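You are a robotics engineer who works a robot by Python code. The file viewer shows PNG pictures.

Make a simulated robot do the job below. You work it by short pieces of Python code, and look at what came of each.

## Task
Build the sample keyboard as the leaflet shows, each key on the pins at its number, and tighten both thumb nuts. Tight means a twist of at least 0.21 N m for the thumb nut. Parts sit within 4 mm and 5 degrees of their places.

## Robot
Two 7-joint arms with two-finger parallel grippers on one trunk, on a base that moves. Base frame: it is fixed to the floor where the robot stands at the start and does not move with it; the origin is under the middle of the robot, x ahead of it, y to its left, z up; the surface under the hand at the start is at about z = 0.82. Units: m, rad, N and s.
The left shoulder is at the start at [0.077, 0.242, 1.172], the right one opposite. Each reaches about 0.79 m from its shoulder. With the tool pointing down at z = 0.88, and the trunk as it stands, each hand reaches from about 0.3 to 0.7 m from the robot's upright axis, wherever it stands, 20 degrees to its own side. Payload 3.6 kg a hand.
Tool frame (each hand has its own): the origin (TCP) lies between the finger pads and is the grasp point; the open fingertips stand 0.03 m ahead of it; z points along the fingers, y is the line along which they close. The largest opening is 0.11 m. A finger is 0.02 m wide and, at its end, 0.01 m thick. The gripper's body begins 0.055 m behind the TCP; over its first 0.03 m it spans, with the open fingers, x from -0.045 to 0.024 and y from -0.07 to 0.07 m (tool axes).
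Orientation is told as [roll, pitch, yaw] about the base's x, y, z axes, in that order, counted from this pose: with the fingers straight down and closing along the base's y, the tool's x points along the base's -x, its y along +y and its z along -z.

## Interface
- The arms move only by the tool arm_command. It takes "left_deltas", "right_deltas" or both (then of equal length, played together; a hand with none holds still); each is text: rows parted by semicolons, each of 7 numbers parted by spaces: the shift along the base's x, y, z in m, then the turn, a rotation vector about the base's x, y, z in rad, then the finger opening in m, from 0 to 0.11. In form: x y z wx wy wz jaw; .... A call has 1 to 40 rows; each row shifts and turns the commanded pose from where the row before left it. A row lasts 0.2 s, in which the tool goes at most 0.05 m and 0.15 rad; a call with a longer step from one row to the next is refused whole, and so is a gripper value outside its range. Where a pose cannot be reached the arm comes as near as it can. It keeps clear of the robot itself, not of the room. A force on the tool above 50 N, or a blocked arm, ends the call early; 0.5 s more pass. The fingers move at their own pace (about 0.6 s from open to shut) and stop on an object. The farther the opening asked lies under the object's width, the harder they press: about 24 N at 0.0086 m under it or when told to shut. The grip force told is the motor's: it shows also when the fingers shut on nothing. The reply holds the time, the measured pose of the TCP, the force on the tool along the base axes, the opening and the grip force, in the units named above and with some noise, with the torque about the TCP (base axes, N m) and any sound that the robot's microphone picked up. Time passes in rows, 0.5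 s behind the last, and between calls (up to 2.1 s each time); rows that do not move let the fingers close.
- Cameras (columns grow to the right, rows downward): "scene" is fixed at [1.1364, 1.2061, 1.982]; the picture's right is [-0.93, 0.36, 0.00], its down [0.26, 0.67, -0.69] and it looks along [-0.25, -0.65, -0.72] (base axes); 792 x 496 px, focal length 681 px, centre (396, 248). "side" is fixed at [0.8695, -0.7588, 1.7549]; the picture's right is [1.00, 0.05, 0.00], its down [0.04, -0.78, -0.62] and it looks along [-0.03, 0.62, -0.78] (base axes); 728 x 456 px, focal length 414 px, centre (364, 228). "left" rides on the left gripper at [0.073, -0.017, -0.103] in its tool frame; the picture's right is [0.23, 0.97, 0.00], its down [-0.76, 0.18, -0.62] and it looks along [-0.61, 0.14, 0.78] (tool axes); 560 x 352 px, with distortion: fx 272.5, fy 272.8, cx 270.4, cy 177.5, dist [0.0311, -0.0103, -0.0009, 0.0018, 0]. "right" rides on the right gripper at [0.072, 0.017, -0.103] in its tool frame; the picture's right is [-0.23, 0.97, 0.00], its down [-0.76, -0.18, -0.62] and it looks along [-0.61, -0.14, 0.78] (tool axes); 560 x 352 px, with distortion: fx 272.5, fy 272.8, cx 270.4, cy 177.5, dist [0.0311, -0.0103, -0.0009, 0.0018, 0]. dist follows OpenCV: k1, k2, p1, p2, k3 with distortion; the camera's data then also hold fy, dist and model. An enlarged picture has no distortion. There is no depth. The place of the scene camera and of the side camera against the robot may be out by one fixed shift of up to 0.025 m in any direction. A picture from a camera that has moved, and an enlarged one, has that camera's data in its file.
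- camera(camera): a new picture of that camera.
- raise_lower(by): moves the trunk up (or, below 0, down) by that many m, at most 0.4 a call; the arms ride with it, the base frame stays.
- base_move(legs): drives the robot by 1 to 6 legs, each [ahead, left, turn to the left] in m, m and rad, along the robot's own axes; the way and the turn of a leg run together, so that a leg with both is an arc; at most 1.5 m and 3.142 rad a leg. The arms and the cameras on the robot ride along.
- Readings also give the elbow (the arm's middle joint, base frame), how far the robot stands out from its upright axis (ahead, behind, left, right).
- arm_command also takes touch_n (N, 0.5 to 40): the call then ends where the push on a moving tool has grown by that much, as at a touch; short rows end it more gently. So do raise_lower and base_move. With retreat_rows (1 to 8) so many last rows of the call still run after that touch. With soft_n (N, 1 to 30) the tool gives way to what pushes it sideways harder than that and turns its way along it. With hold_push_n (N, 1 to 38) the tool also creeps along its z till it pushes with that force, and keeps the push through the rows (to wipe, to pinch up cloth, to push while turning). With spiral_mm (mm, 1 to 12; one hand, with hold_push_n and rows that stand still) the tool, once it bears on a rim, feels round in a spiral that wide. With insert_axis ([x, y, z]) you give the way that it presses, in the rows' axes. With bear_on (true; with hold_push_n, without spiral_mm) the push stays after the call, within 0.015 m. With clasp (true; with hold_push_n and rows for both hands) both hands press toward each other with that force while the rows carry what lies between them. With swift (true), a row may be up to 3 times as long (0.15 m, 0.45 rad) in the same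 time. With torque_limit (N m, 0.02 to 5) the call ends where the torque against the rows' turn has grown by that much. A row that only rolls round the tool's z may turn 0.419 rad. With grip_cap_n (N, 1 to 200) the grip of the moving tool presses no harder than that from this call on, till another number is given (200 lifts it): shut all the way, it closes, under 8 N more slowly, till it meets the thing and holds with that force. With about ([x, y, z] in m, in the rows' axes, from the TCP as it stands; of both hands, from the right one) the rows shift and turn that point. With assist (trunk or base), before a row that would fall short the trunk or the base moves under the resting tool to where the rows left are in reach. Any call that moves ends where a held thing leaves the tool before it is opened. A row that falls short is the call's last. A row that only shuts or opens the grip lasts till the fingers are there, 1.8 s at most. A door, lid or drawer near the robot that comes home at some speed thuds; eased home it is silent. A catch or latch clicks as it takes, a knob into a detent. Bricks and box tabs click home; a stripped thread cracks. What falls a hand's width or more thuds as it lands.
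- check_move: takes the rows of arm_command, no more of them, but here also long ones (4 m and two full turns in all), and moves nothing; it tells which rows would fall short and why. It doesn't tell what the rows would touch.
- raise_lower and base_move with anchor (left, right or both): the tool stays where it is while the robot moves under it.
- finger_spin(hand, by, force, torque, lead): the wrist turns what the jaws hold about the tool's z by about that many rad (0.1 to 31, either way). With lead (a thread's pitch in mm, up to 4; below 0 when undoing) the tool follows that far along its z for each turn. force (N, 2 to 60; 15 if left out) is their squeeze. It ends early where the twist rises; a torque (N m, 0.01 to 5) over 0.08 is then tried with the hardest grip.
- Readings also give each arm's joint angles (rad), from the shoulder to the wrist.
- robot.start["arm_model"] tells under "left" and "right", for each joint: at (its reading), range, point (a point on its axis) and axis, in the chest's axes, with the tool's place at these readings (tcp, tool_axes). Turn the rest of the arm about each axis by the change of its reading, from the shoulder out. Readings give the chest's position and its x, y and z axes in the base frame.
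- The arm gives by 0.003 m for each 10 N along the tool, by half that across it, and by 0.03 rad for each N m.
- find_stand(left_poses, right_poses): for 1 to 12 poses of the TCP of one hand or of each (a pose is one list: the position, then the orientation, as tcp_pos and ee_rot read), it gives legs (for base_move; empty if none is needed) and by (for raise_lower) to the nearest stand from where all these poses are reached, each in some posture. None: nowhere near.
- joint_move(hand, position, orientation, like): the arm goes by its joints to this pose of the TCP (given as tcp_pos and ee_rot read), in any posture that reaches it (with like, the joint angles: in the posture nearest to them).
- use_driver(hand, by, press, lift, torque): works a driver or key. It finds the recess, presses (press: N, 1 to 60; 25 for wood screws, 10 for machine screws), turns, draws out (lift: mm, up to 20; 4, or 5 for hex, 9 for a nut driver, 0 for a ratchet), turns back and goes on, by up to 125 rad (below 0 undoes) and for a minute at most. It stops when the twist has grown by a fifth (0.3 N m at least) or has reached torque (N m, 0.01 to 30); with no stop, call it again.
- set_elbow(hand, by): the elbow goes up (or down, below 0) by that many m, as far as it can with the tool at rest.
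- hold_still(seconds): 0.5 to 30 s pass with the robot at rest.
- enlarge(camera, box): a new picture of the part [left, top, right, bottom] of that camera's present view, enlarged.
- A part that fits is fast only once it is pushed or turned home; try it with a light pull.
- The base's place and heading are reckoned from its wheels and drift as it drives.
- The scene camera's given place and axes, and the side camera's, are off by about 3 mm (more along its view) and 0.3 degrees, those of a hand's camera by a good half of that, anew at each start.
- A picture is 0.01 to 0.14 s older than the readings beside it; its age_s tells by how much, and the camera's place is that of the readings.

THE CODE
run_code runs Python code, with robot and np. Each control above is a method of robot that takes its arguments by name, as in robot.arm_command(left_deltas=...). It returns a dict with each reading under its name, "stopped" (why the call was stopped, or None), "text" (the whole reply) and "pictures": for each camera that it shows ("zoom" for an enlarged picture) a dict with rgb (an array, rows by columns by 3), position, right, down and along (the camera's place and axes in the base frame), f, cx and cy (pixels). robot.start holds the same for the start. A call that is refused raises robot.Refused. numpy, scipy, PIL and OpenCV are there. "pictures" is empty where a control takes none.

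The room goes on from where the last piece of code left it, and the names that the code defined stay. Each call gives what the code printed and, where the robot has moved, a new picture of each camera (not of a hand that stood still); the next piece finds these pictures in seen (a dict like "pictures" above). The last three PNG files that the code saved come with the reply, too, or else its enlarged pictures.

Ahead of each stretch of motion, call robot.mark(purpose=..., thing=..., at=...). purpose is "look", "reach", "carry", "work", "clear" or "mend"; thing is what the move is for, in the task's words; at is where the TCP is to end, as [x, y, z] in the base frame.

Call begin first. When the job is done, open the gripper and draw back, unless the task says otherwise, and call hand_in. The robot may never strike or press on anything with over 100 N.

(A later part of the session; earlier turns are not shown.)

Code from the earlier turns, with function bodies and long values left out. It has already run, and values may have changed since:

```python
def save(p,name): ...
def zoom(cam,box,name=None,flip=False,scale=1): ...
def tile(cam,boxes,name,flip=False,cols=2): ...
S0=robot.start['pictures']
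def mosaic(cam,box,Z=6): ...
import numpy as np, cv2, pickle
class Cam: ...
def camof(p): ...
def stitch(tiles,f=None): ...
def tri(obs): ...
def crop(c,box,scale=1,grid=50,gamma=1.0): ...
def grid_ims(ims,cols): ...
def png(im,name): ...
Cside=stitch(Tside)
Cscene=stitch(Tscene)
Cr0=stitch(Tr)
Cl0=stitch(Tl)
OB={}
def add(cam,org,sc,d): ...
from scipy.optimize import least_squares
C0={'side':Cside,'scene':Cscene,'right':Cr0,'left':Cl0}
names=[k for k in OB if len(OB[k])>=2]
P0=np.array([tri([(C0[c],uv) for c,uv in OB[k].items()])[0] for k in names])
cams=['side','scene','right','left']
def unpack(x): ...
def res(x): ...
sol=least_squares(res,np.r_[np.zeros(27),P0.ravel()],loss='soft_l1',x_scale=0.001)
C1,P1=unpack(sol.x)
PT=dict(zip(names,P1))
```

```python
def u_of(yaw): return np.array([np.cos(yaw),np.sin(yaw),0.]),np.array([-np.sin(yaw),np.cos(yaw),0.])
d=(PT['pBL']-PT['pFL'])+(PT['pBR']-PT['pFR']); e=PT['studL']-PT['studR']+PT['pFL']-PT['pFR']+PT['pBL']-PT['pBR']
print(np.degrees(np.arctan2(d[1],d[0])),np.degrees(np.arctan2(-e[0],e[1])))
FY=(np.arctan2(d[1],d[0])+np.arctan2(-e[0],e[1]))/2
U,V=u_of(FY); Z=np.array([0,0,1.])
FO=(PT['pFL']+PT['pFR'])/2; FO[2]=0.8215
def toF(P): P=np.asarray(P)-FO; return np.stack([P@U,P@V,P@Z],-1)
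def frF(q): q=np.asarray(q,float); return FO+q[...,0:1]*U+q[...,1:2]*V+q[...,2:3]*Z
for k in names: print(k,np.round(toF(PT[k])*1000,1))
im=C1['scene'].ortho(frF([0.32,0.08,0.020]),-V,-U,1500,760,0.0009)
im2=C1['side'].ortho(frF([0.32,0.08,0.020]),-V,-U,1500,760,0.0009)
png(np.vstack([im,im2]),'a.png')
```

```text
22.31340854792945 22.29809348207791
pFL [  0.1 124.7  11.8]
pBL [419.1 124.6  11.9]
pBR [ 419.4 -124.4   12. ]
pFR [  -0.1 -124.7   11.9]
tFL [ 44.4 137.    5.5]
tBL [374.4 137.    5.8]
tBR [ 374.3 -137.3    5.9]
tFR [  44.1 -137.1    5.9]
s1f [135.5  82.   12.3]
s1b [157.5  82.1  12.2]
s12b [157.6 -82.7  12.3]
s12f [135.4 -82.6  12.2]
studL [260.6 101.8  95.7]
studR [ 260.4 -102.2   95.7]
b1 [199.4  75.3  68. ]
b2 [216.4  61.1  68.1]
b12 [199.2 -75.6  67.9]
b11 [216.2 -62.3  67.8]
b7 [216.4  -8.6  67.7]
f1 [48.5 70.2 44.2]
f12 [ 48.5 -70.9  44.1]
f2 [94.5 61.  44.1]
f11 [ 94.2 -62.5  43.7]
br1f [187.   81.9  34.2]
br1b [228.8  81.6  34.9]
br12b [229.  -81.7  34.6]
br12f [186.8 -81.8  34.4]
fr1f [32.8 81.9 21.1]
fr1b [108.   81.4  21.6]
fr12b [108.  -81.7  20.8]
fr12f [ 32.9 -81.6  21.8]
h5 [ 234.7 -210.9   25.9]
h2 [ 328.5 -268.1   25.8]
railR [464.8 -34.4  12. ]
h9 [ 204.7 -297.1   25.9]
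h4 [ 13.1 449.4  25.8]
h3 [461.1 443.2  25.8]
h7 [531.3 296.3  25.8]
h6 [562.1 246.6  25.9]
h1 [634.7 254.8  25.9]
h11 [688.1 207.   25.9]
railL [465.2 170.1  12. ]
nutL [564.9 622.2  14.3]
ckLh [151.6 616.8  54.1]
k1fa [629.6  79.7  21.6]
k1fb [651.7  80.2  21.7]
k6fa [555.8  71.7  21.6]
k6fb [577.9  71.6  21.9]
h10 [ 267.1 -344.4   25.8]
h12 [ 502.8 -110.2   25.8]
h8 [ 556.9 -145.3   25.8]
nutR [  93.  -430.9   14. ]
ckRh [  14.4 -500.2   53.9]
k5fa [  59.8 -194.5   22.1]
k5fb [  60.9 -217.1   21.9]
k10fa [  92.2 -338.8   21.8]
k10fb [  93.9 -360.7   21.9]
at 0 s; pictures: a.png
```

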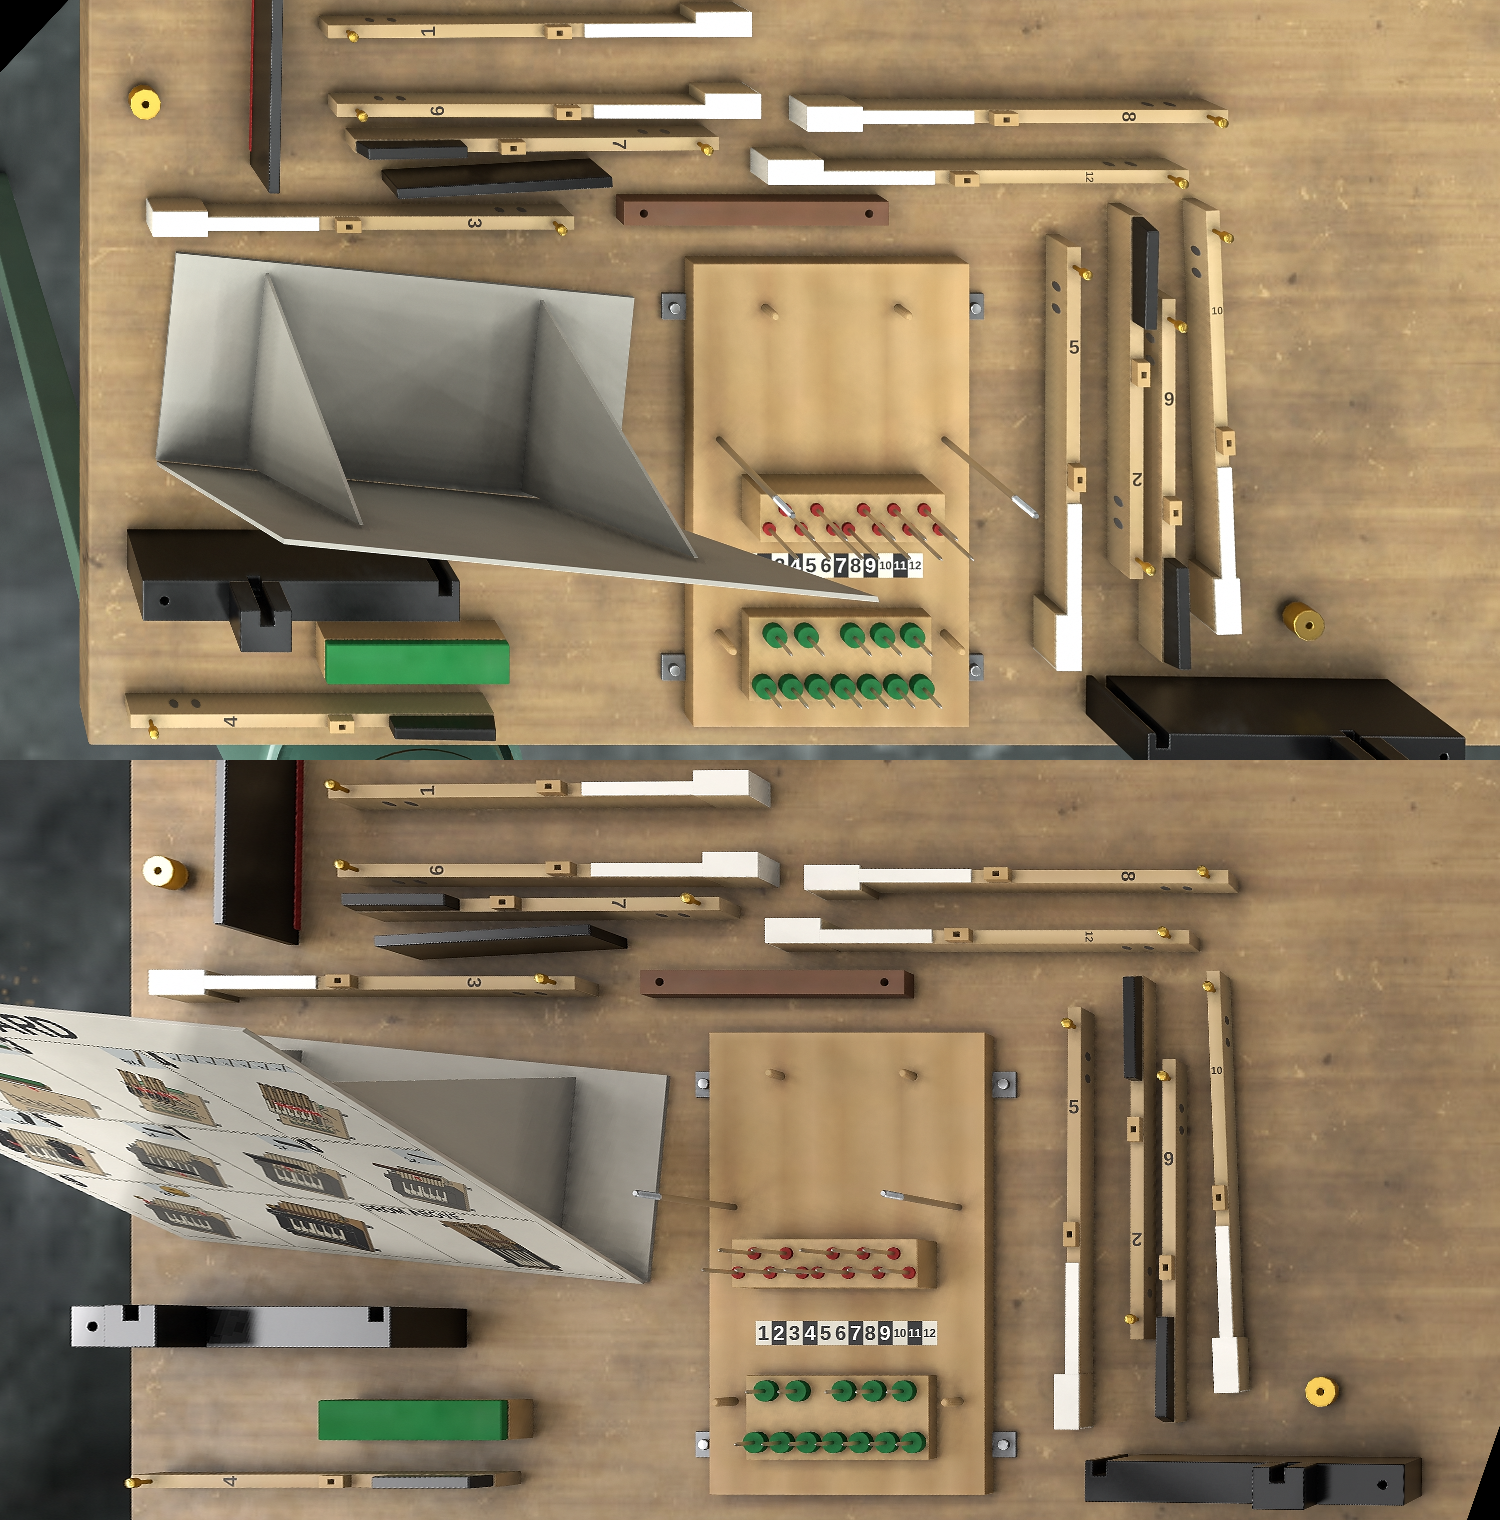

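```python
def T2(a,b,s=0.4):
    P,e=tri([(C1['side'],np.array(a)/s),(C1['scene'],np.array(b)/s)]); return np.round(toF(P)*1000,1),np.round(np.array(e)*1000,1)
def AZ(cam,uv,z,s=1): return np.round(toF(C1[cam].atz(np.array(uv)/s,FO[2]+z/1000))*1000,1)
print('leaf top R',T2((321,195),(773,265)),'top L',T2((269,22),(1145,556)))
print('leaf base',AZ('side',(226,384),0,.4),AZ('side',(368,362),0,.4),AZ('scene',(733,497),0,.4),AZ('scene',(1053,795),0,.4),AZ('scene',(1208,677),0,.4))
print('table',AZ('scene',(537,22),0,.4),AZ('scene',(12,270),0,.4),AZ('scene',(1428,561),0,.4),AZ('side',(473,129),0,.4),AZ('side',(963,843),0,.4),AZ('side',(21,214),0,.4))
print('legs',AZ('scene',(225,715),-821,.4),AZ('scene',(1181,995),-821,.4),AZ('side',(715,1020),-821,.4))
print('robot',toF([0,0,0]))
def eul(yaw): return [0,0,float(yaw)]
def FS(l=None,r=None):
    kw={}
    if l: kw['left_poses']=l
    if r: kw['right_poses']=r
    o=robot.find_stand(**kw); return o['text']
def pose(u,v,z,yawF): return [float(a) for a in frF([u/1000,v/1000,z/1000])]+[0,0,float(FY+np.radians(yawF))]
print(FS(r=[pose(280,0,90,0)]))
print(FS(r=[pose(688,150,50,-90)]))
print(FS(l=[pose(688,150,50,-90)]))
print(FS(l=[pose(688,150,50,-90),pose(280,-60,90,0)]))
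print(FS(r=[pose(688,150,50,-90),pose(280,-60,90,0)]))
print(FS(l=[pose(565,622,50,0)]))
```

```text
leaf top R (array([340.7, 177.2, 264.4]), array([0.3, 0.3])) top L (array([381.1, 591.7, 265.6]), array([0.6, 0.6]))
leaf base [193.6 196.3   0. ] [382.  175.1   0. ] [380.1 170.8  -0. ] [421.8 590.1  -0. ] [230.4 607.5  -0. ]
table [ -28.5 -627.7   -0. ] [ 718.9 -626.2   -0. ] [-27.  669.6  -0. ] [719.1 666.    0. ] [ 715.3 -630.2    0. ] [-27.4 668.9   0. ]
legs [ 684.6 -577.7 -821. ] [  33.1  639.3 -821. ] [ 679.5 -602.4 -821. ]
robot [-0.3807  0.2528 -0.8215]
legs: [[0.225, 0.075, 0.0]]
by: 0.0
legs: [[0.525, 0.825, 0.0], [0.0, 0.0, 0.262]]
by: 0.0
legs: [[1.2, 0.225, 0.0]]
by: 0.0
legs: [[1.2, 0.3, 0.0], [0.0, 0.0, 1.571]]
by: 0.2
legs: [[1.2, 0.225, 0.0], [0.0, 0.0, -0.262]]
by: 0.0
legs: [[0.375, 0.825, 0.0]]
by: 0.0
at 0 s; pictures: scene, side
```

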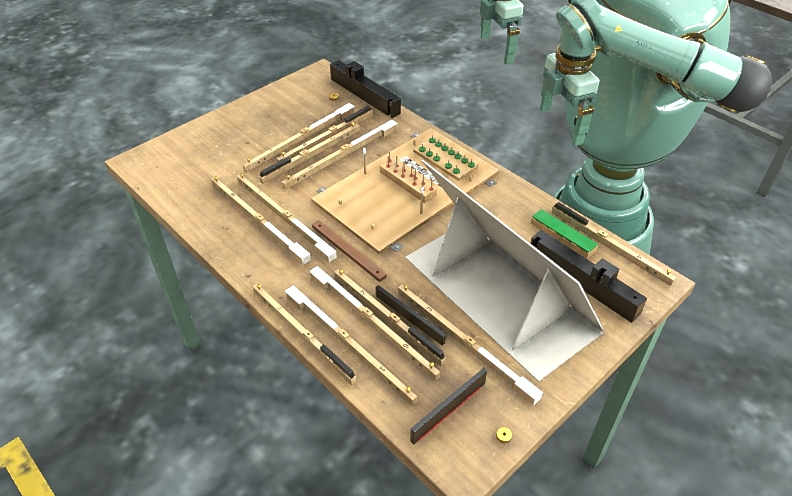

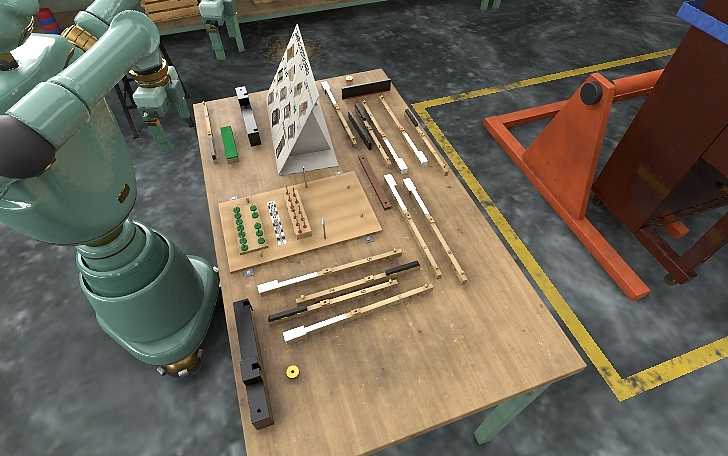

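```python
def fixcam(p,name):
    # apply the fitted correction of a fixed camera to any picture of it
    c=camof(p); c.pos=C1[name].pos.copy(); c.R=C1[name].R.copy(); return c
c=fixcam(zoom('side',[0,60,500,400]),'side')
c1=fixcam(zoom('side',[0,100,300,400]),'side')
c2=fixcam(zoom('scene',[470,0,792,270]),'scene')
def draw(c,polys,col=(255,0,0),sc=2):
    im=cv2.resize(c.img,None,fx=sc,fy=sc,interpolation=cv2.INTER_CUBIC)
    for P in polys:
        uv=(c.proj(np.array(P))*sc-0.5)*16
        cv2.polylines(im,[np.round(uv).astype(np.int32)],False,col,1,cv2.LINE_AA,4)
    return im
th=np.linspace(0,2*np.pi,60)
def circ(x,y,z,r): return np.stack([x+r*np.cos(th),y+r*np.sin(th),z+0*th],1)
polys=[circ(0,0,0.82,0.10),circ(0,0,0.82,0.15),circ(0,0,0.0,0.27),circ(0,0,0.6,0.13),circ(0.04,0,1.0,0.17),[[0,0,0],[0,0,1.3]]]
png(draw(c1,polys),'a.png'); png(draw(c2,polys),'b.png')
cs=fixcam(S0['side'],'side')
for uv in [(485,125),(628,298),(650,295),(412,106),(622,401),(680,285),(600,205)]:
    print(uv,np.round(toF(cs.atz(np.array(uv),0.0))[:2],2))
```

```text
(485, 125) [1.65 1.09]
(628, 298) [ 1.63 -0.29]
(650, 295) [ 1.74 -0.31]
(412, 106) [1.27 1.44]
(622, 401) [ 1.28 -0.66]
(680, 285) [ 1.92 -0.31]
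(600, 205) [1.9  0.24]
at 0 s; pictures: a.png, b.png
```

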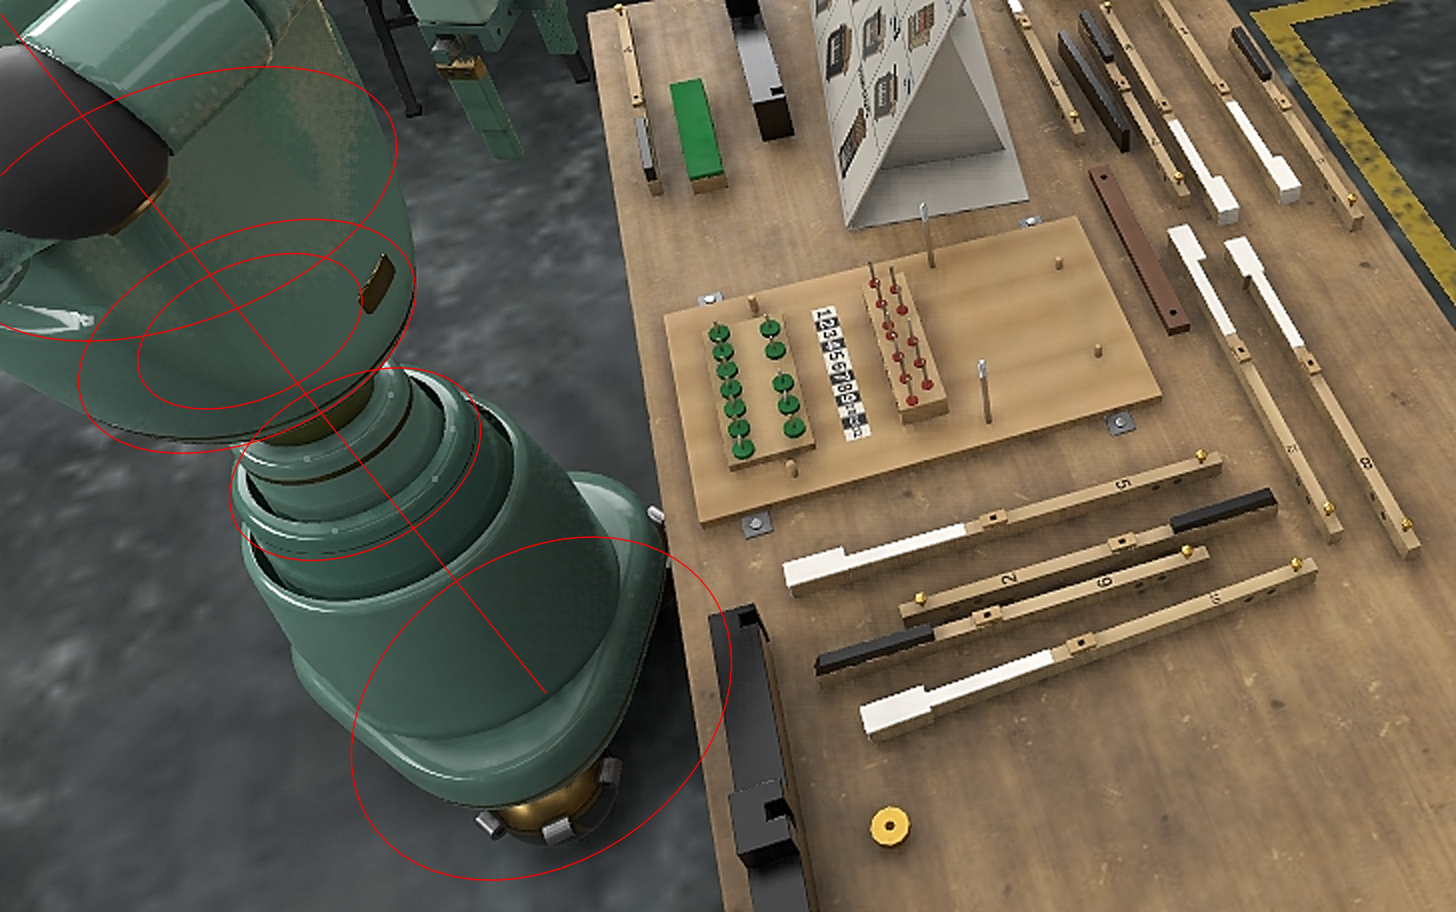

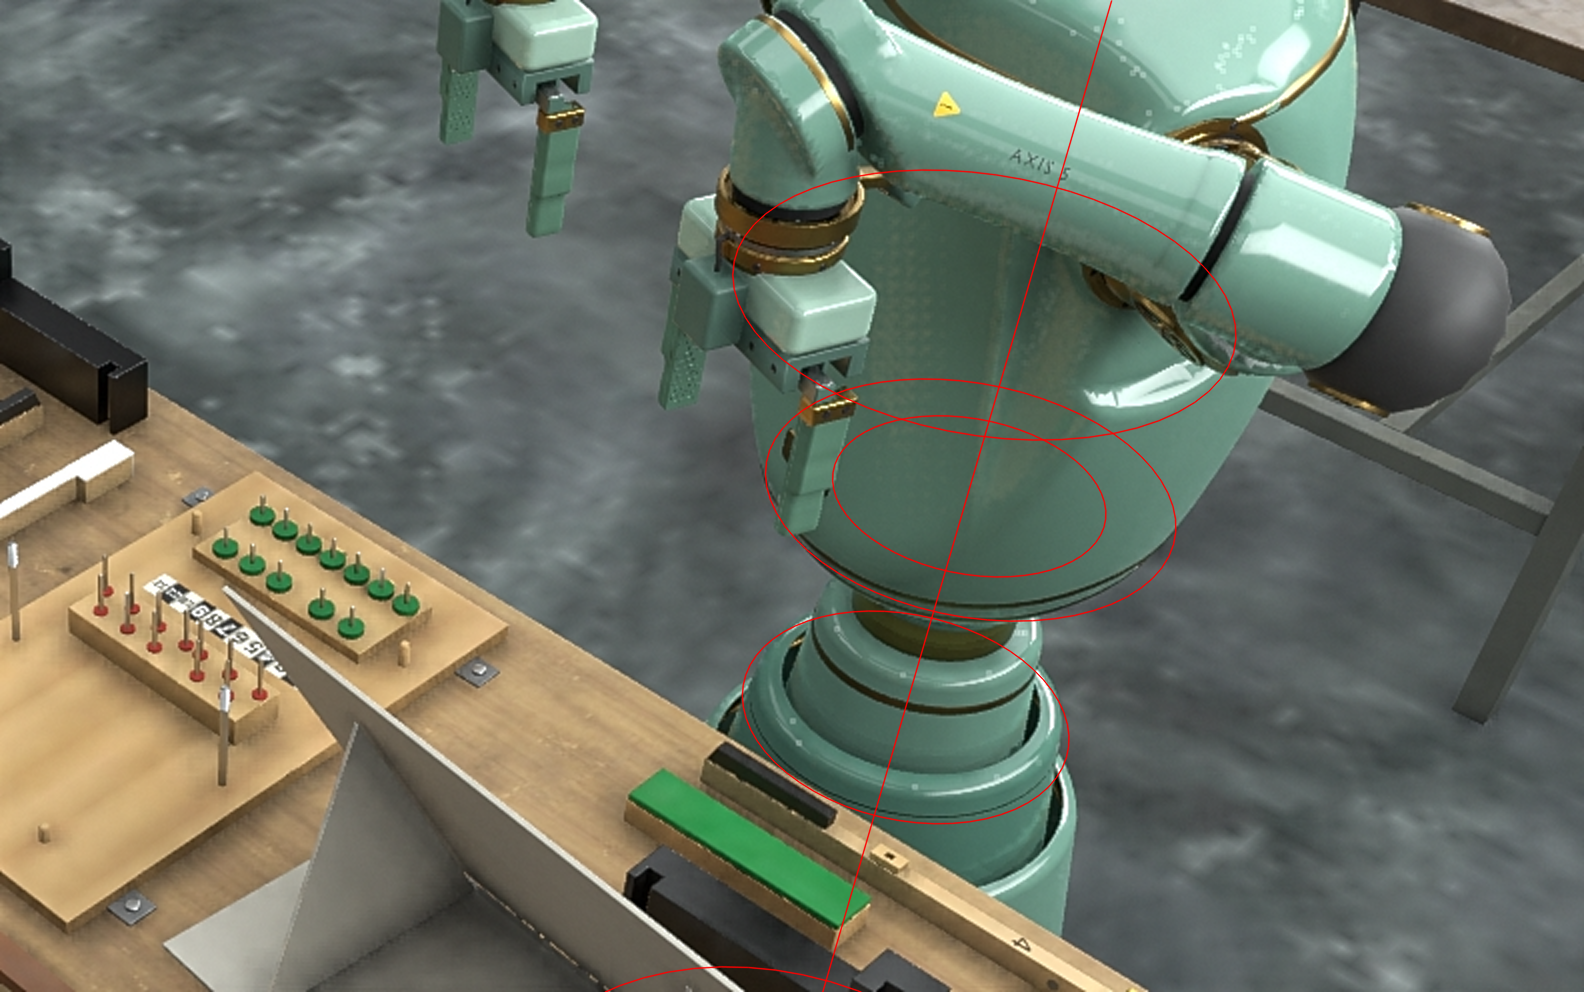

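```python
KD={1:90,6:90,4:90,12:-90,8:-90,3:-90,7:-90,11:-90,5:0,10:2,9:0,2:180}
def keyortho(cam,k,z,res=0.00025,w=1700,h=170,a0=0.02):
    ex,ey=u_of(FY+np.radians(KD[k])); O=PT['h%d'%k].copy(); O[2]=FO[2]+z/1000
    im=C1[cam].ortho(O+ex*a0,ex,-ey,w,h,res).copy()
    for a in range(-190,240,10):
        X=int(round((a/1000-a0)/res+w/2)); cv2.line(im,(X,0),(X,6 if a%50 else 12),(0,255,255),1)
        if a%50==0: cv2.putText(im,str(a),(X+2,20),0,0.4,(0,255,255),1)
    for b in range(-20,21,5):
        Y=int(round(-b/1000/res+h/2)); cv2.line(im,(0,Y),(6 if b else 14,Y),(0,255,255),1); cv2.line(im,(w-(6 if b else 14),Y),(w,Y),(0,255,255),1)
    cv2.putText(im,'%d %s z%g'%(k,cam,z),(20,h-6),0,0.45,(255,0,0),1)
    return im
png(np.vstack([keyortho(c,k,21.8) for k in [1,3,5,6] for c in ['side','scene']]),'a.png')
png(np.vstack([keyortho(c,k,21.8) for k in [8,10,12] for c in ['side','scene']]),'b.png')
png(np.vstack([keyortho(c,k,20) for k in [2,4,7,11] for c in ['side','scene']]),'c.png')
```

```text
at 0 s; pictures: a.png, b.png, c.png
```

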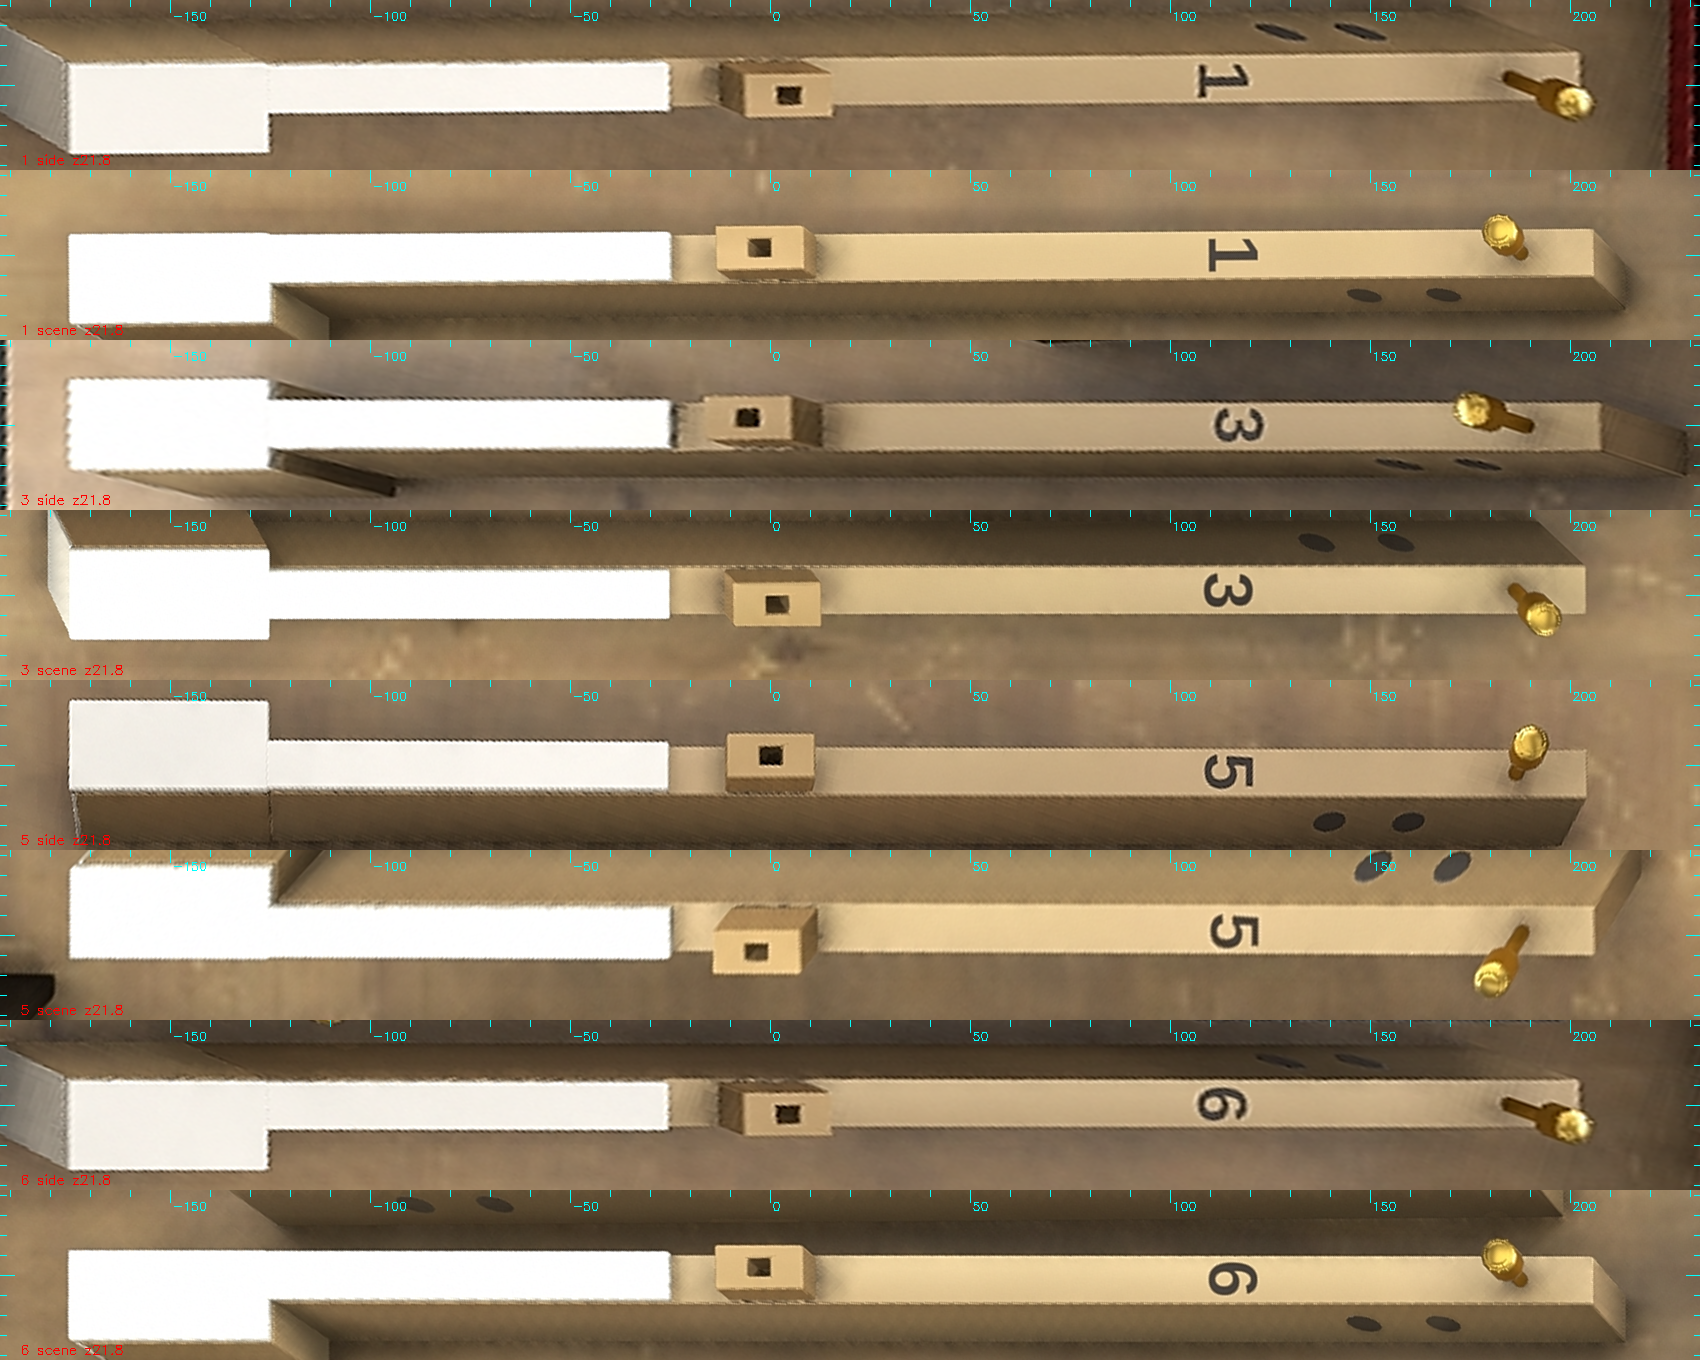

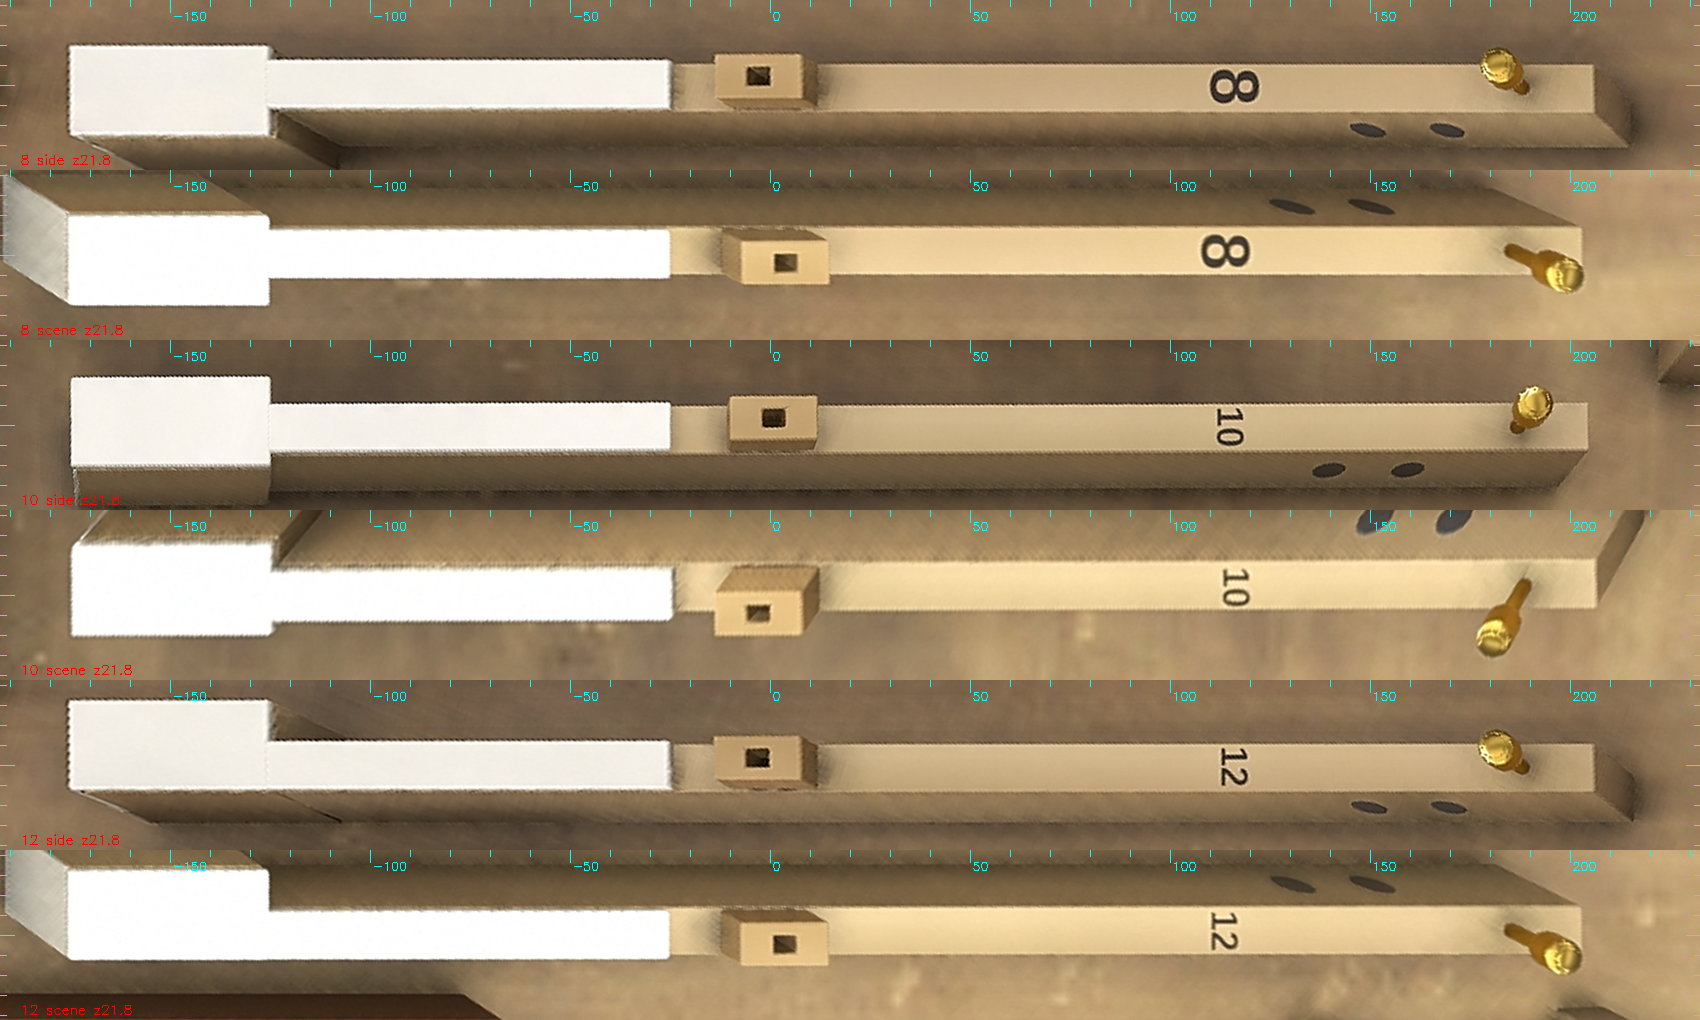

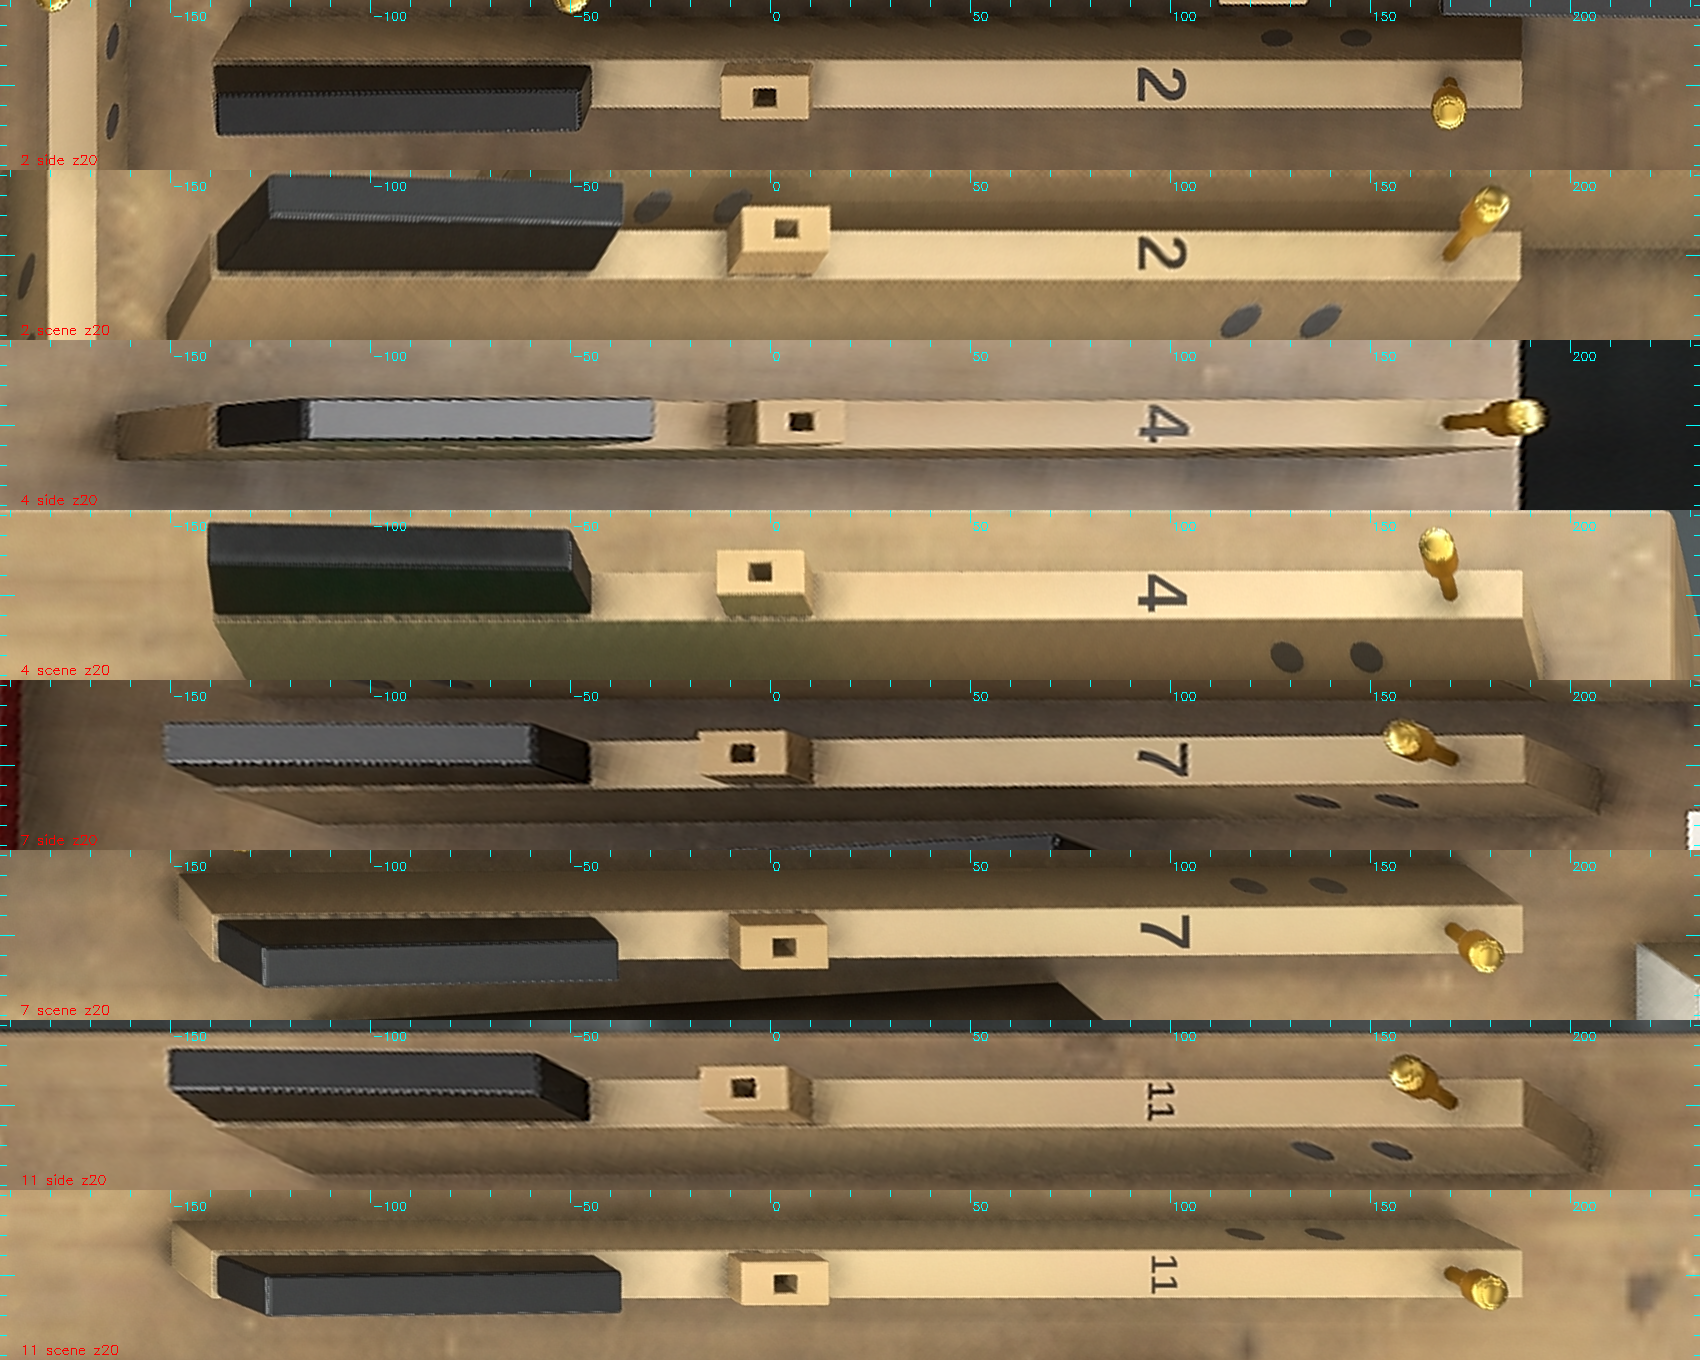

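```python
def TT(a,oa,b,ob):
    P,e=tri([(C1['side'],np.array(a)+oa),(C1['scene'],np.array(b)+ob)]); return np.round(toF(P)*1000,1),round(e[0]*1000,1)
o1=np.array([250,1100]); o2=np.array([600,30]); o3=np.array([40,300]); o4=np.array([880,1250]); o5=np.array([2500,860])
print('blk',TT((79,977),o1,(983,72),o2),TT((97,1097),o1,(926,38),o2),TT((202,1064),o1,(871,65),o2))
for n,uv in dict(fo=(38,626),fi=(130,600),bo=(151,1349),bi=(259,1314),s1=(98,624),s2=(133,614),s3=(137,641),s4=(103,651)).items(): print(n,AZ('side',o1+uv,54))
for n,uv in dict(a=(79,977),b=(181,947),c=(202,1064),d=(97,1097),s1=(149,996),s2=(187,985),s3=(193,1019),s4=(156,1029)).items(): print(n,AZ('side',o1+uv,80))
print('back rail',TT((172,376),o3,(487,310),o5),TT((236,364),o3,(431,355),o5),TT((211,561),o3,(147,96),o5),TT((278,550),o3,(92,137),o5))
print('slip',TT((940,272),o3,(1195,457),o4),TT((954,269),o3,(1176,470),o4),TT((1065,469),o3,(790,161),o4),TT((1080,466),o3,(772,174),o4))
print('fall',TT((899,134),o3,(1424,658),o4),TT((902,140),o3,(1407,645),o4),TT((1190,81),o3,(1002,1043),o4),TT((1195,88),o3,(983,1026),o4),TT((899,134),o3,(1443,675),o4),TT((902,140),o3,(1424,658),o4))
oa=np.array([170,880]); ob=np.array([1240,440])
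for n,a,b in [('dFL',(305,327),(1331,425)),('dFR',(421,816),(873,135)),('dBL',(1216,211),(537,825)),('dBR',(1332,470),(271,624))]:
    print(n,TT(np.array(a)/1.5,oa,np.array(b)/1.35,ob))
print('stud thread start',TT(np.array((820,96))/1.5,oa,np.array((933,568))/1.35,ob))
ims=[]
for c in ['side','scene']:
    ims.append(crop(C1[c],np.r_[C1[c].proj(PT['nutR'])-60,C1[c].proj(PT['nutR'])+60],3,0))
    ims.append(crop(C1[c],np.r_[C1[c].proj(PT['nutL'])-60,C1[c].proj(PT['nutL'])+60],3,0))
    ims.append(crop(C1[c],np.r_[C1[c].proj(PT['studR'])-60,C1[c].proj(PT['studR'])+60],3,0))
    ims.append(crop(C1[c],np.r_[C1[c].proj(PT['h10'])-60,C1[c].proj(PT['h10'])+60],3,0))
png(grid_ims(ims,4),'a.png')
png(grid_ims([crop(C1['scene'],[1830,1880,2360,2400],1.6,50,0.6),crop(C1['side'],[910,350,1270,550],2.3,50,0.6)],2),'b.png')
png(grid_ims([crop(C1['scene'],[1350,40,1850,440],1.7,50,0.45),crop(C1['scene'],[2900,1220,3320,1660],1.7,50,0.45)],2),'c.png')
```

```text
blk (array([  -1.7, -400.5,   82.7]), 0.0) (array([  -2.3, -443.1,   82.5]), 0.0) (array([  32.6, -443.6,   82. ]), 0.1)
fo [  -0.1 -242.8   54. ]
fi [  35.5 -243.2   54. ]
bo [  -3.2 -518.    54. ]
bi [  31.8 -519.    54. ]
s1 [  22.  -249.6   54. ]
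s2 [  35.6 -249.7   54. ]
s3 [  35.1 -262.    54. ]
s4 [  22.  -261.9   54. ]
a [  -2.1 -399.3   80. ]
b [  32.8 -400.3   80. ]
c [  32.2 -442.7   80. ]
d [  -2.7 -442.1   80. ]
s1 [  19.4 -413.8   80. ]
s2 [  32.3 -414.3   80. ]
s3 [  32.1 -426.6   80. ]
s4 [  19.7 -425.9   80. ]
back rail (array([ 51. , 462.4,  24.1]), 0.6) (array([ 86.6, 461.8,  24.2]), 0.1) (array([ 50.6, 298.7,  24.2]), 0.0) (array([ 84.8, 297.8,  22.9]), 0.6)
slip (array([490. , 402.2,  31.9]), 0.1) (array([498.7, 401.7,  32.3]), 0.0) (array([500.1, 211.6,  31.7]), 0.1) (array([508.8, 211.5,  31.5]), 0.1)
fall (array([503.1, 516.2,  50.5]), 1.9) (array([503.1, 509.3,  50.5]), 2.1) (array([693.8, 518.5,  47. ]), 0.6) (array([694. , 510.6,  46.8]), 0.5) (array([503.3, 522.7,  47.2]), 0.2) (array([503. , 514.7,  47.9]), 0.5)
dFL (array([ 84.3, 101.9,  29. ]), 0.3)
dFR (array([  84.3, -102.1,   28.9]), 0.0)
dBL (array([379.6,  60. ,  23.7]), 0.0)
dBR (array([379.3, -60. ,  23.6]), 0.1)
stud thread start (array([260.2, 101.4,  76.7]), 0.0)
at 0 s; pictures: a.png, b.png, c.png
```

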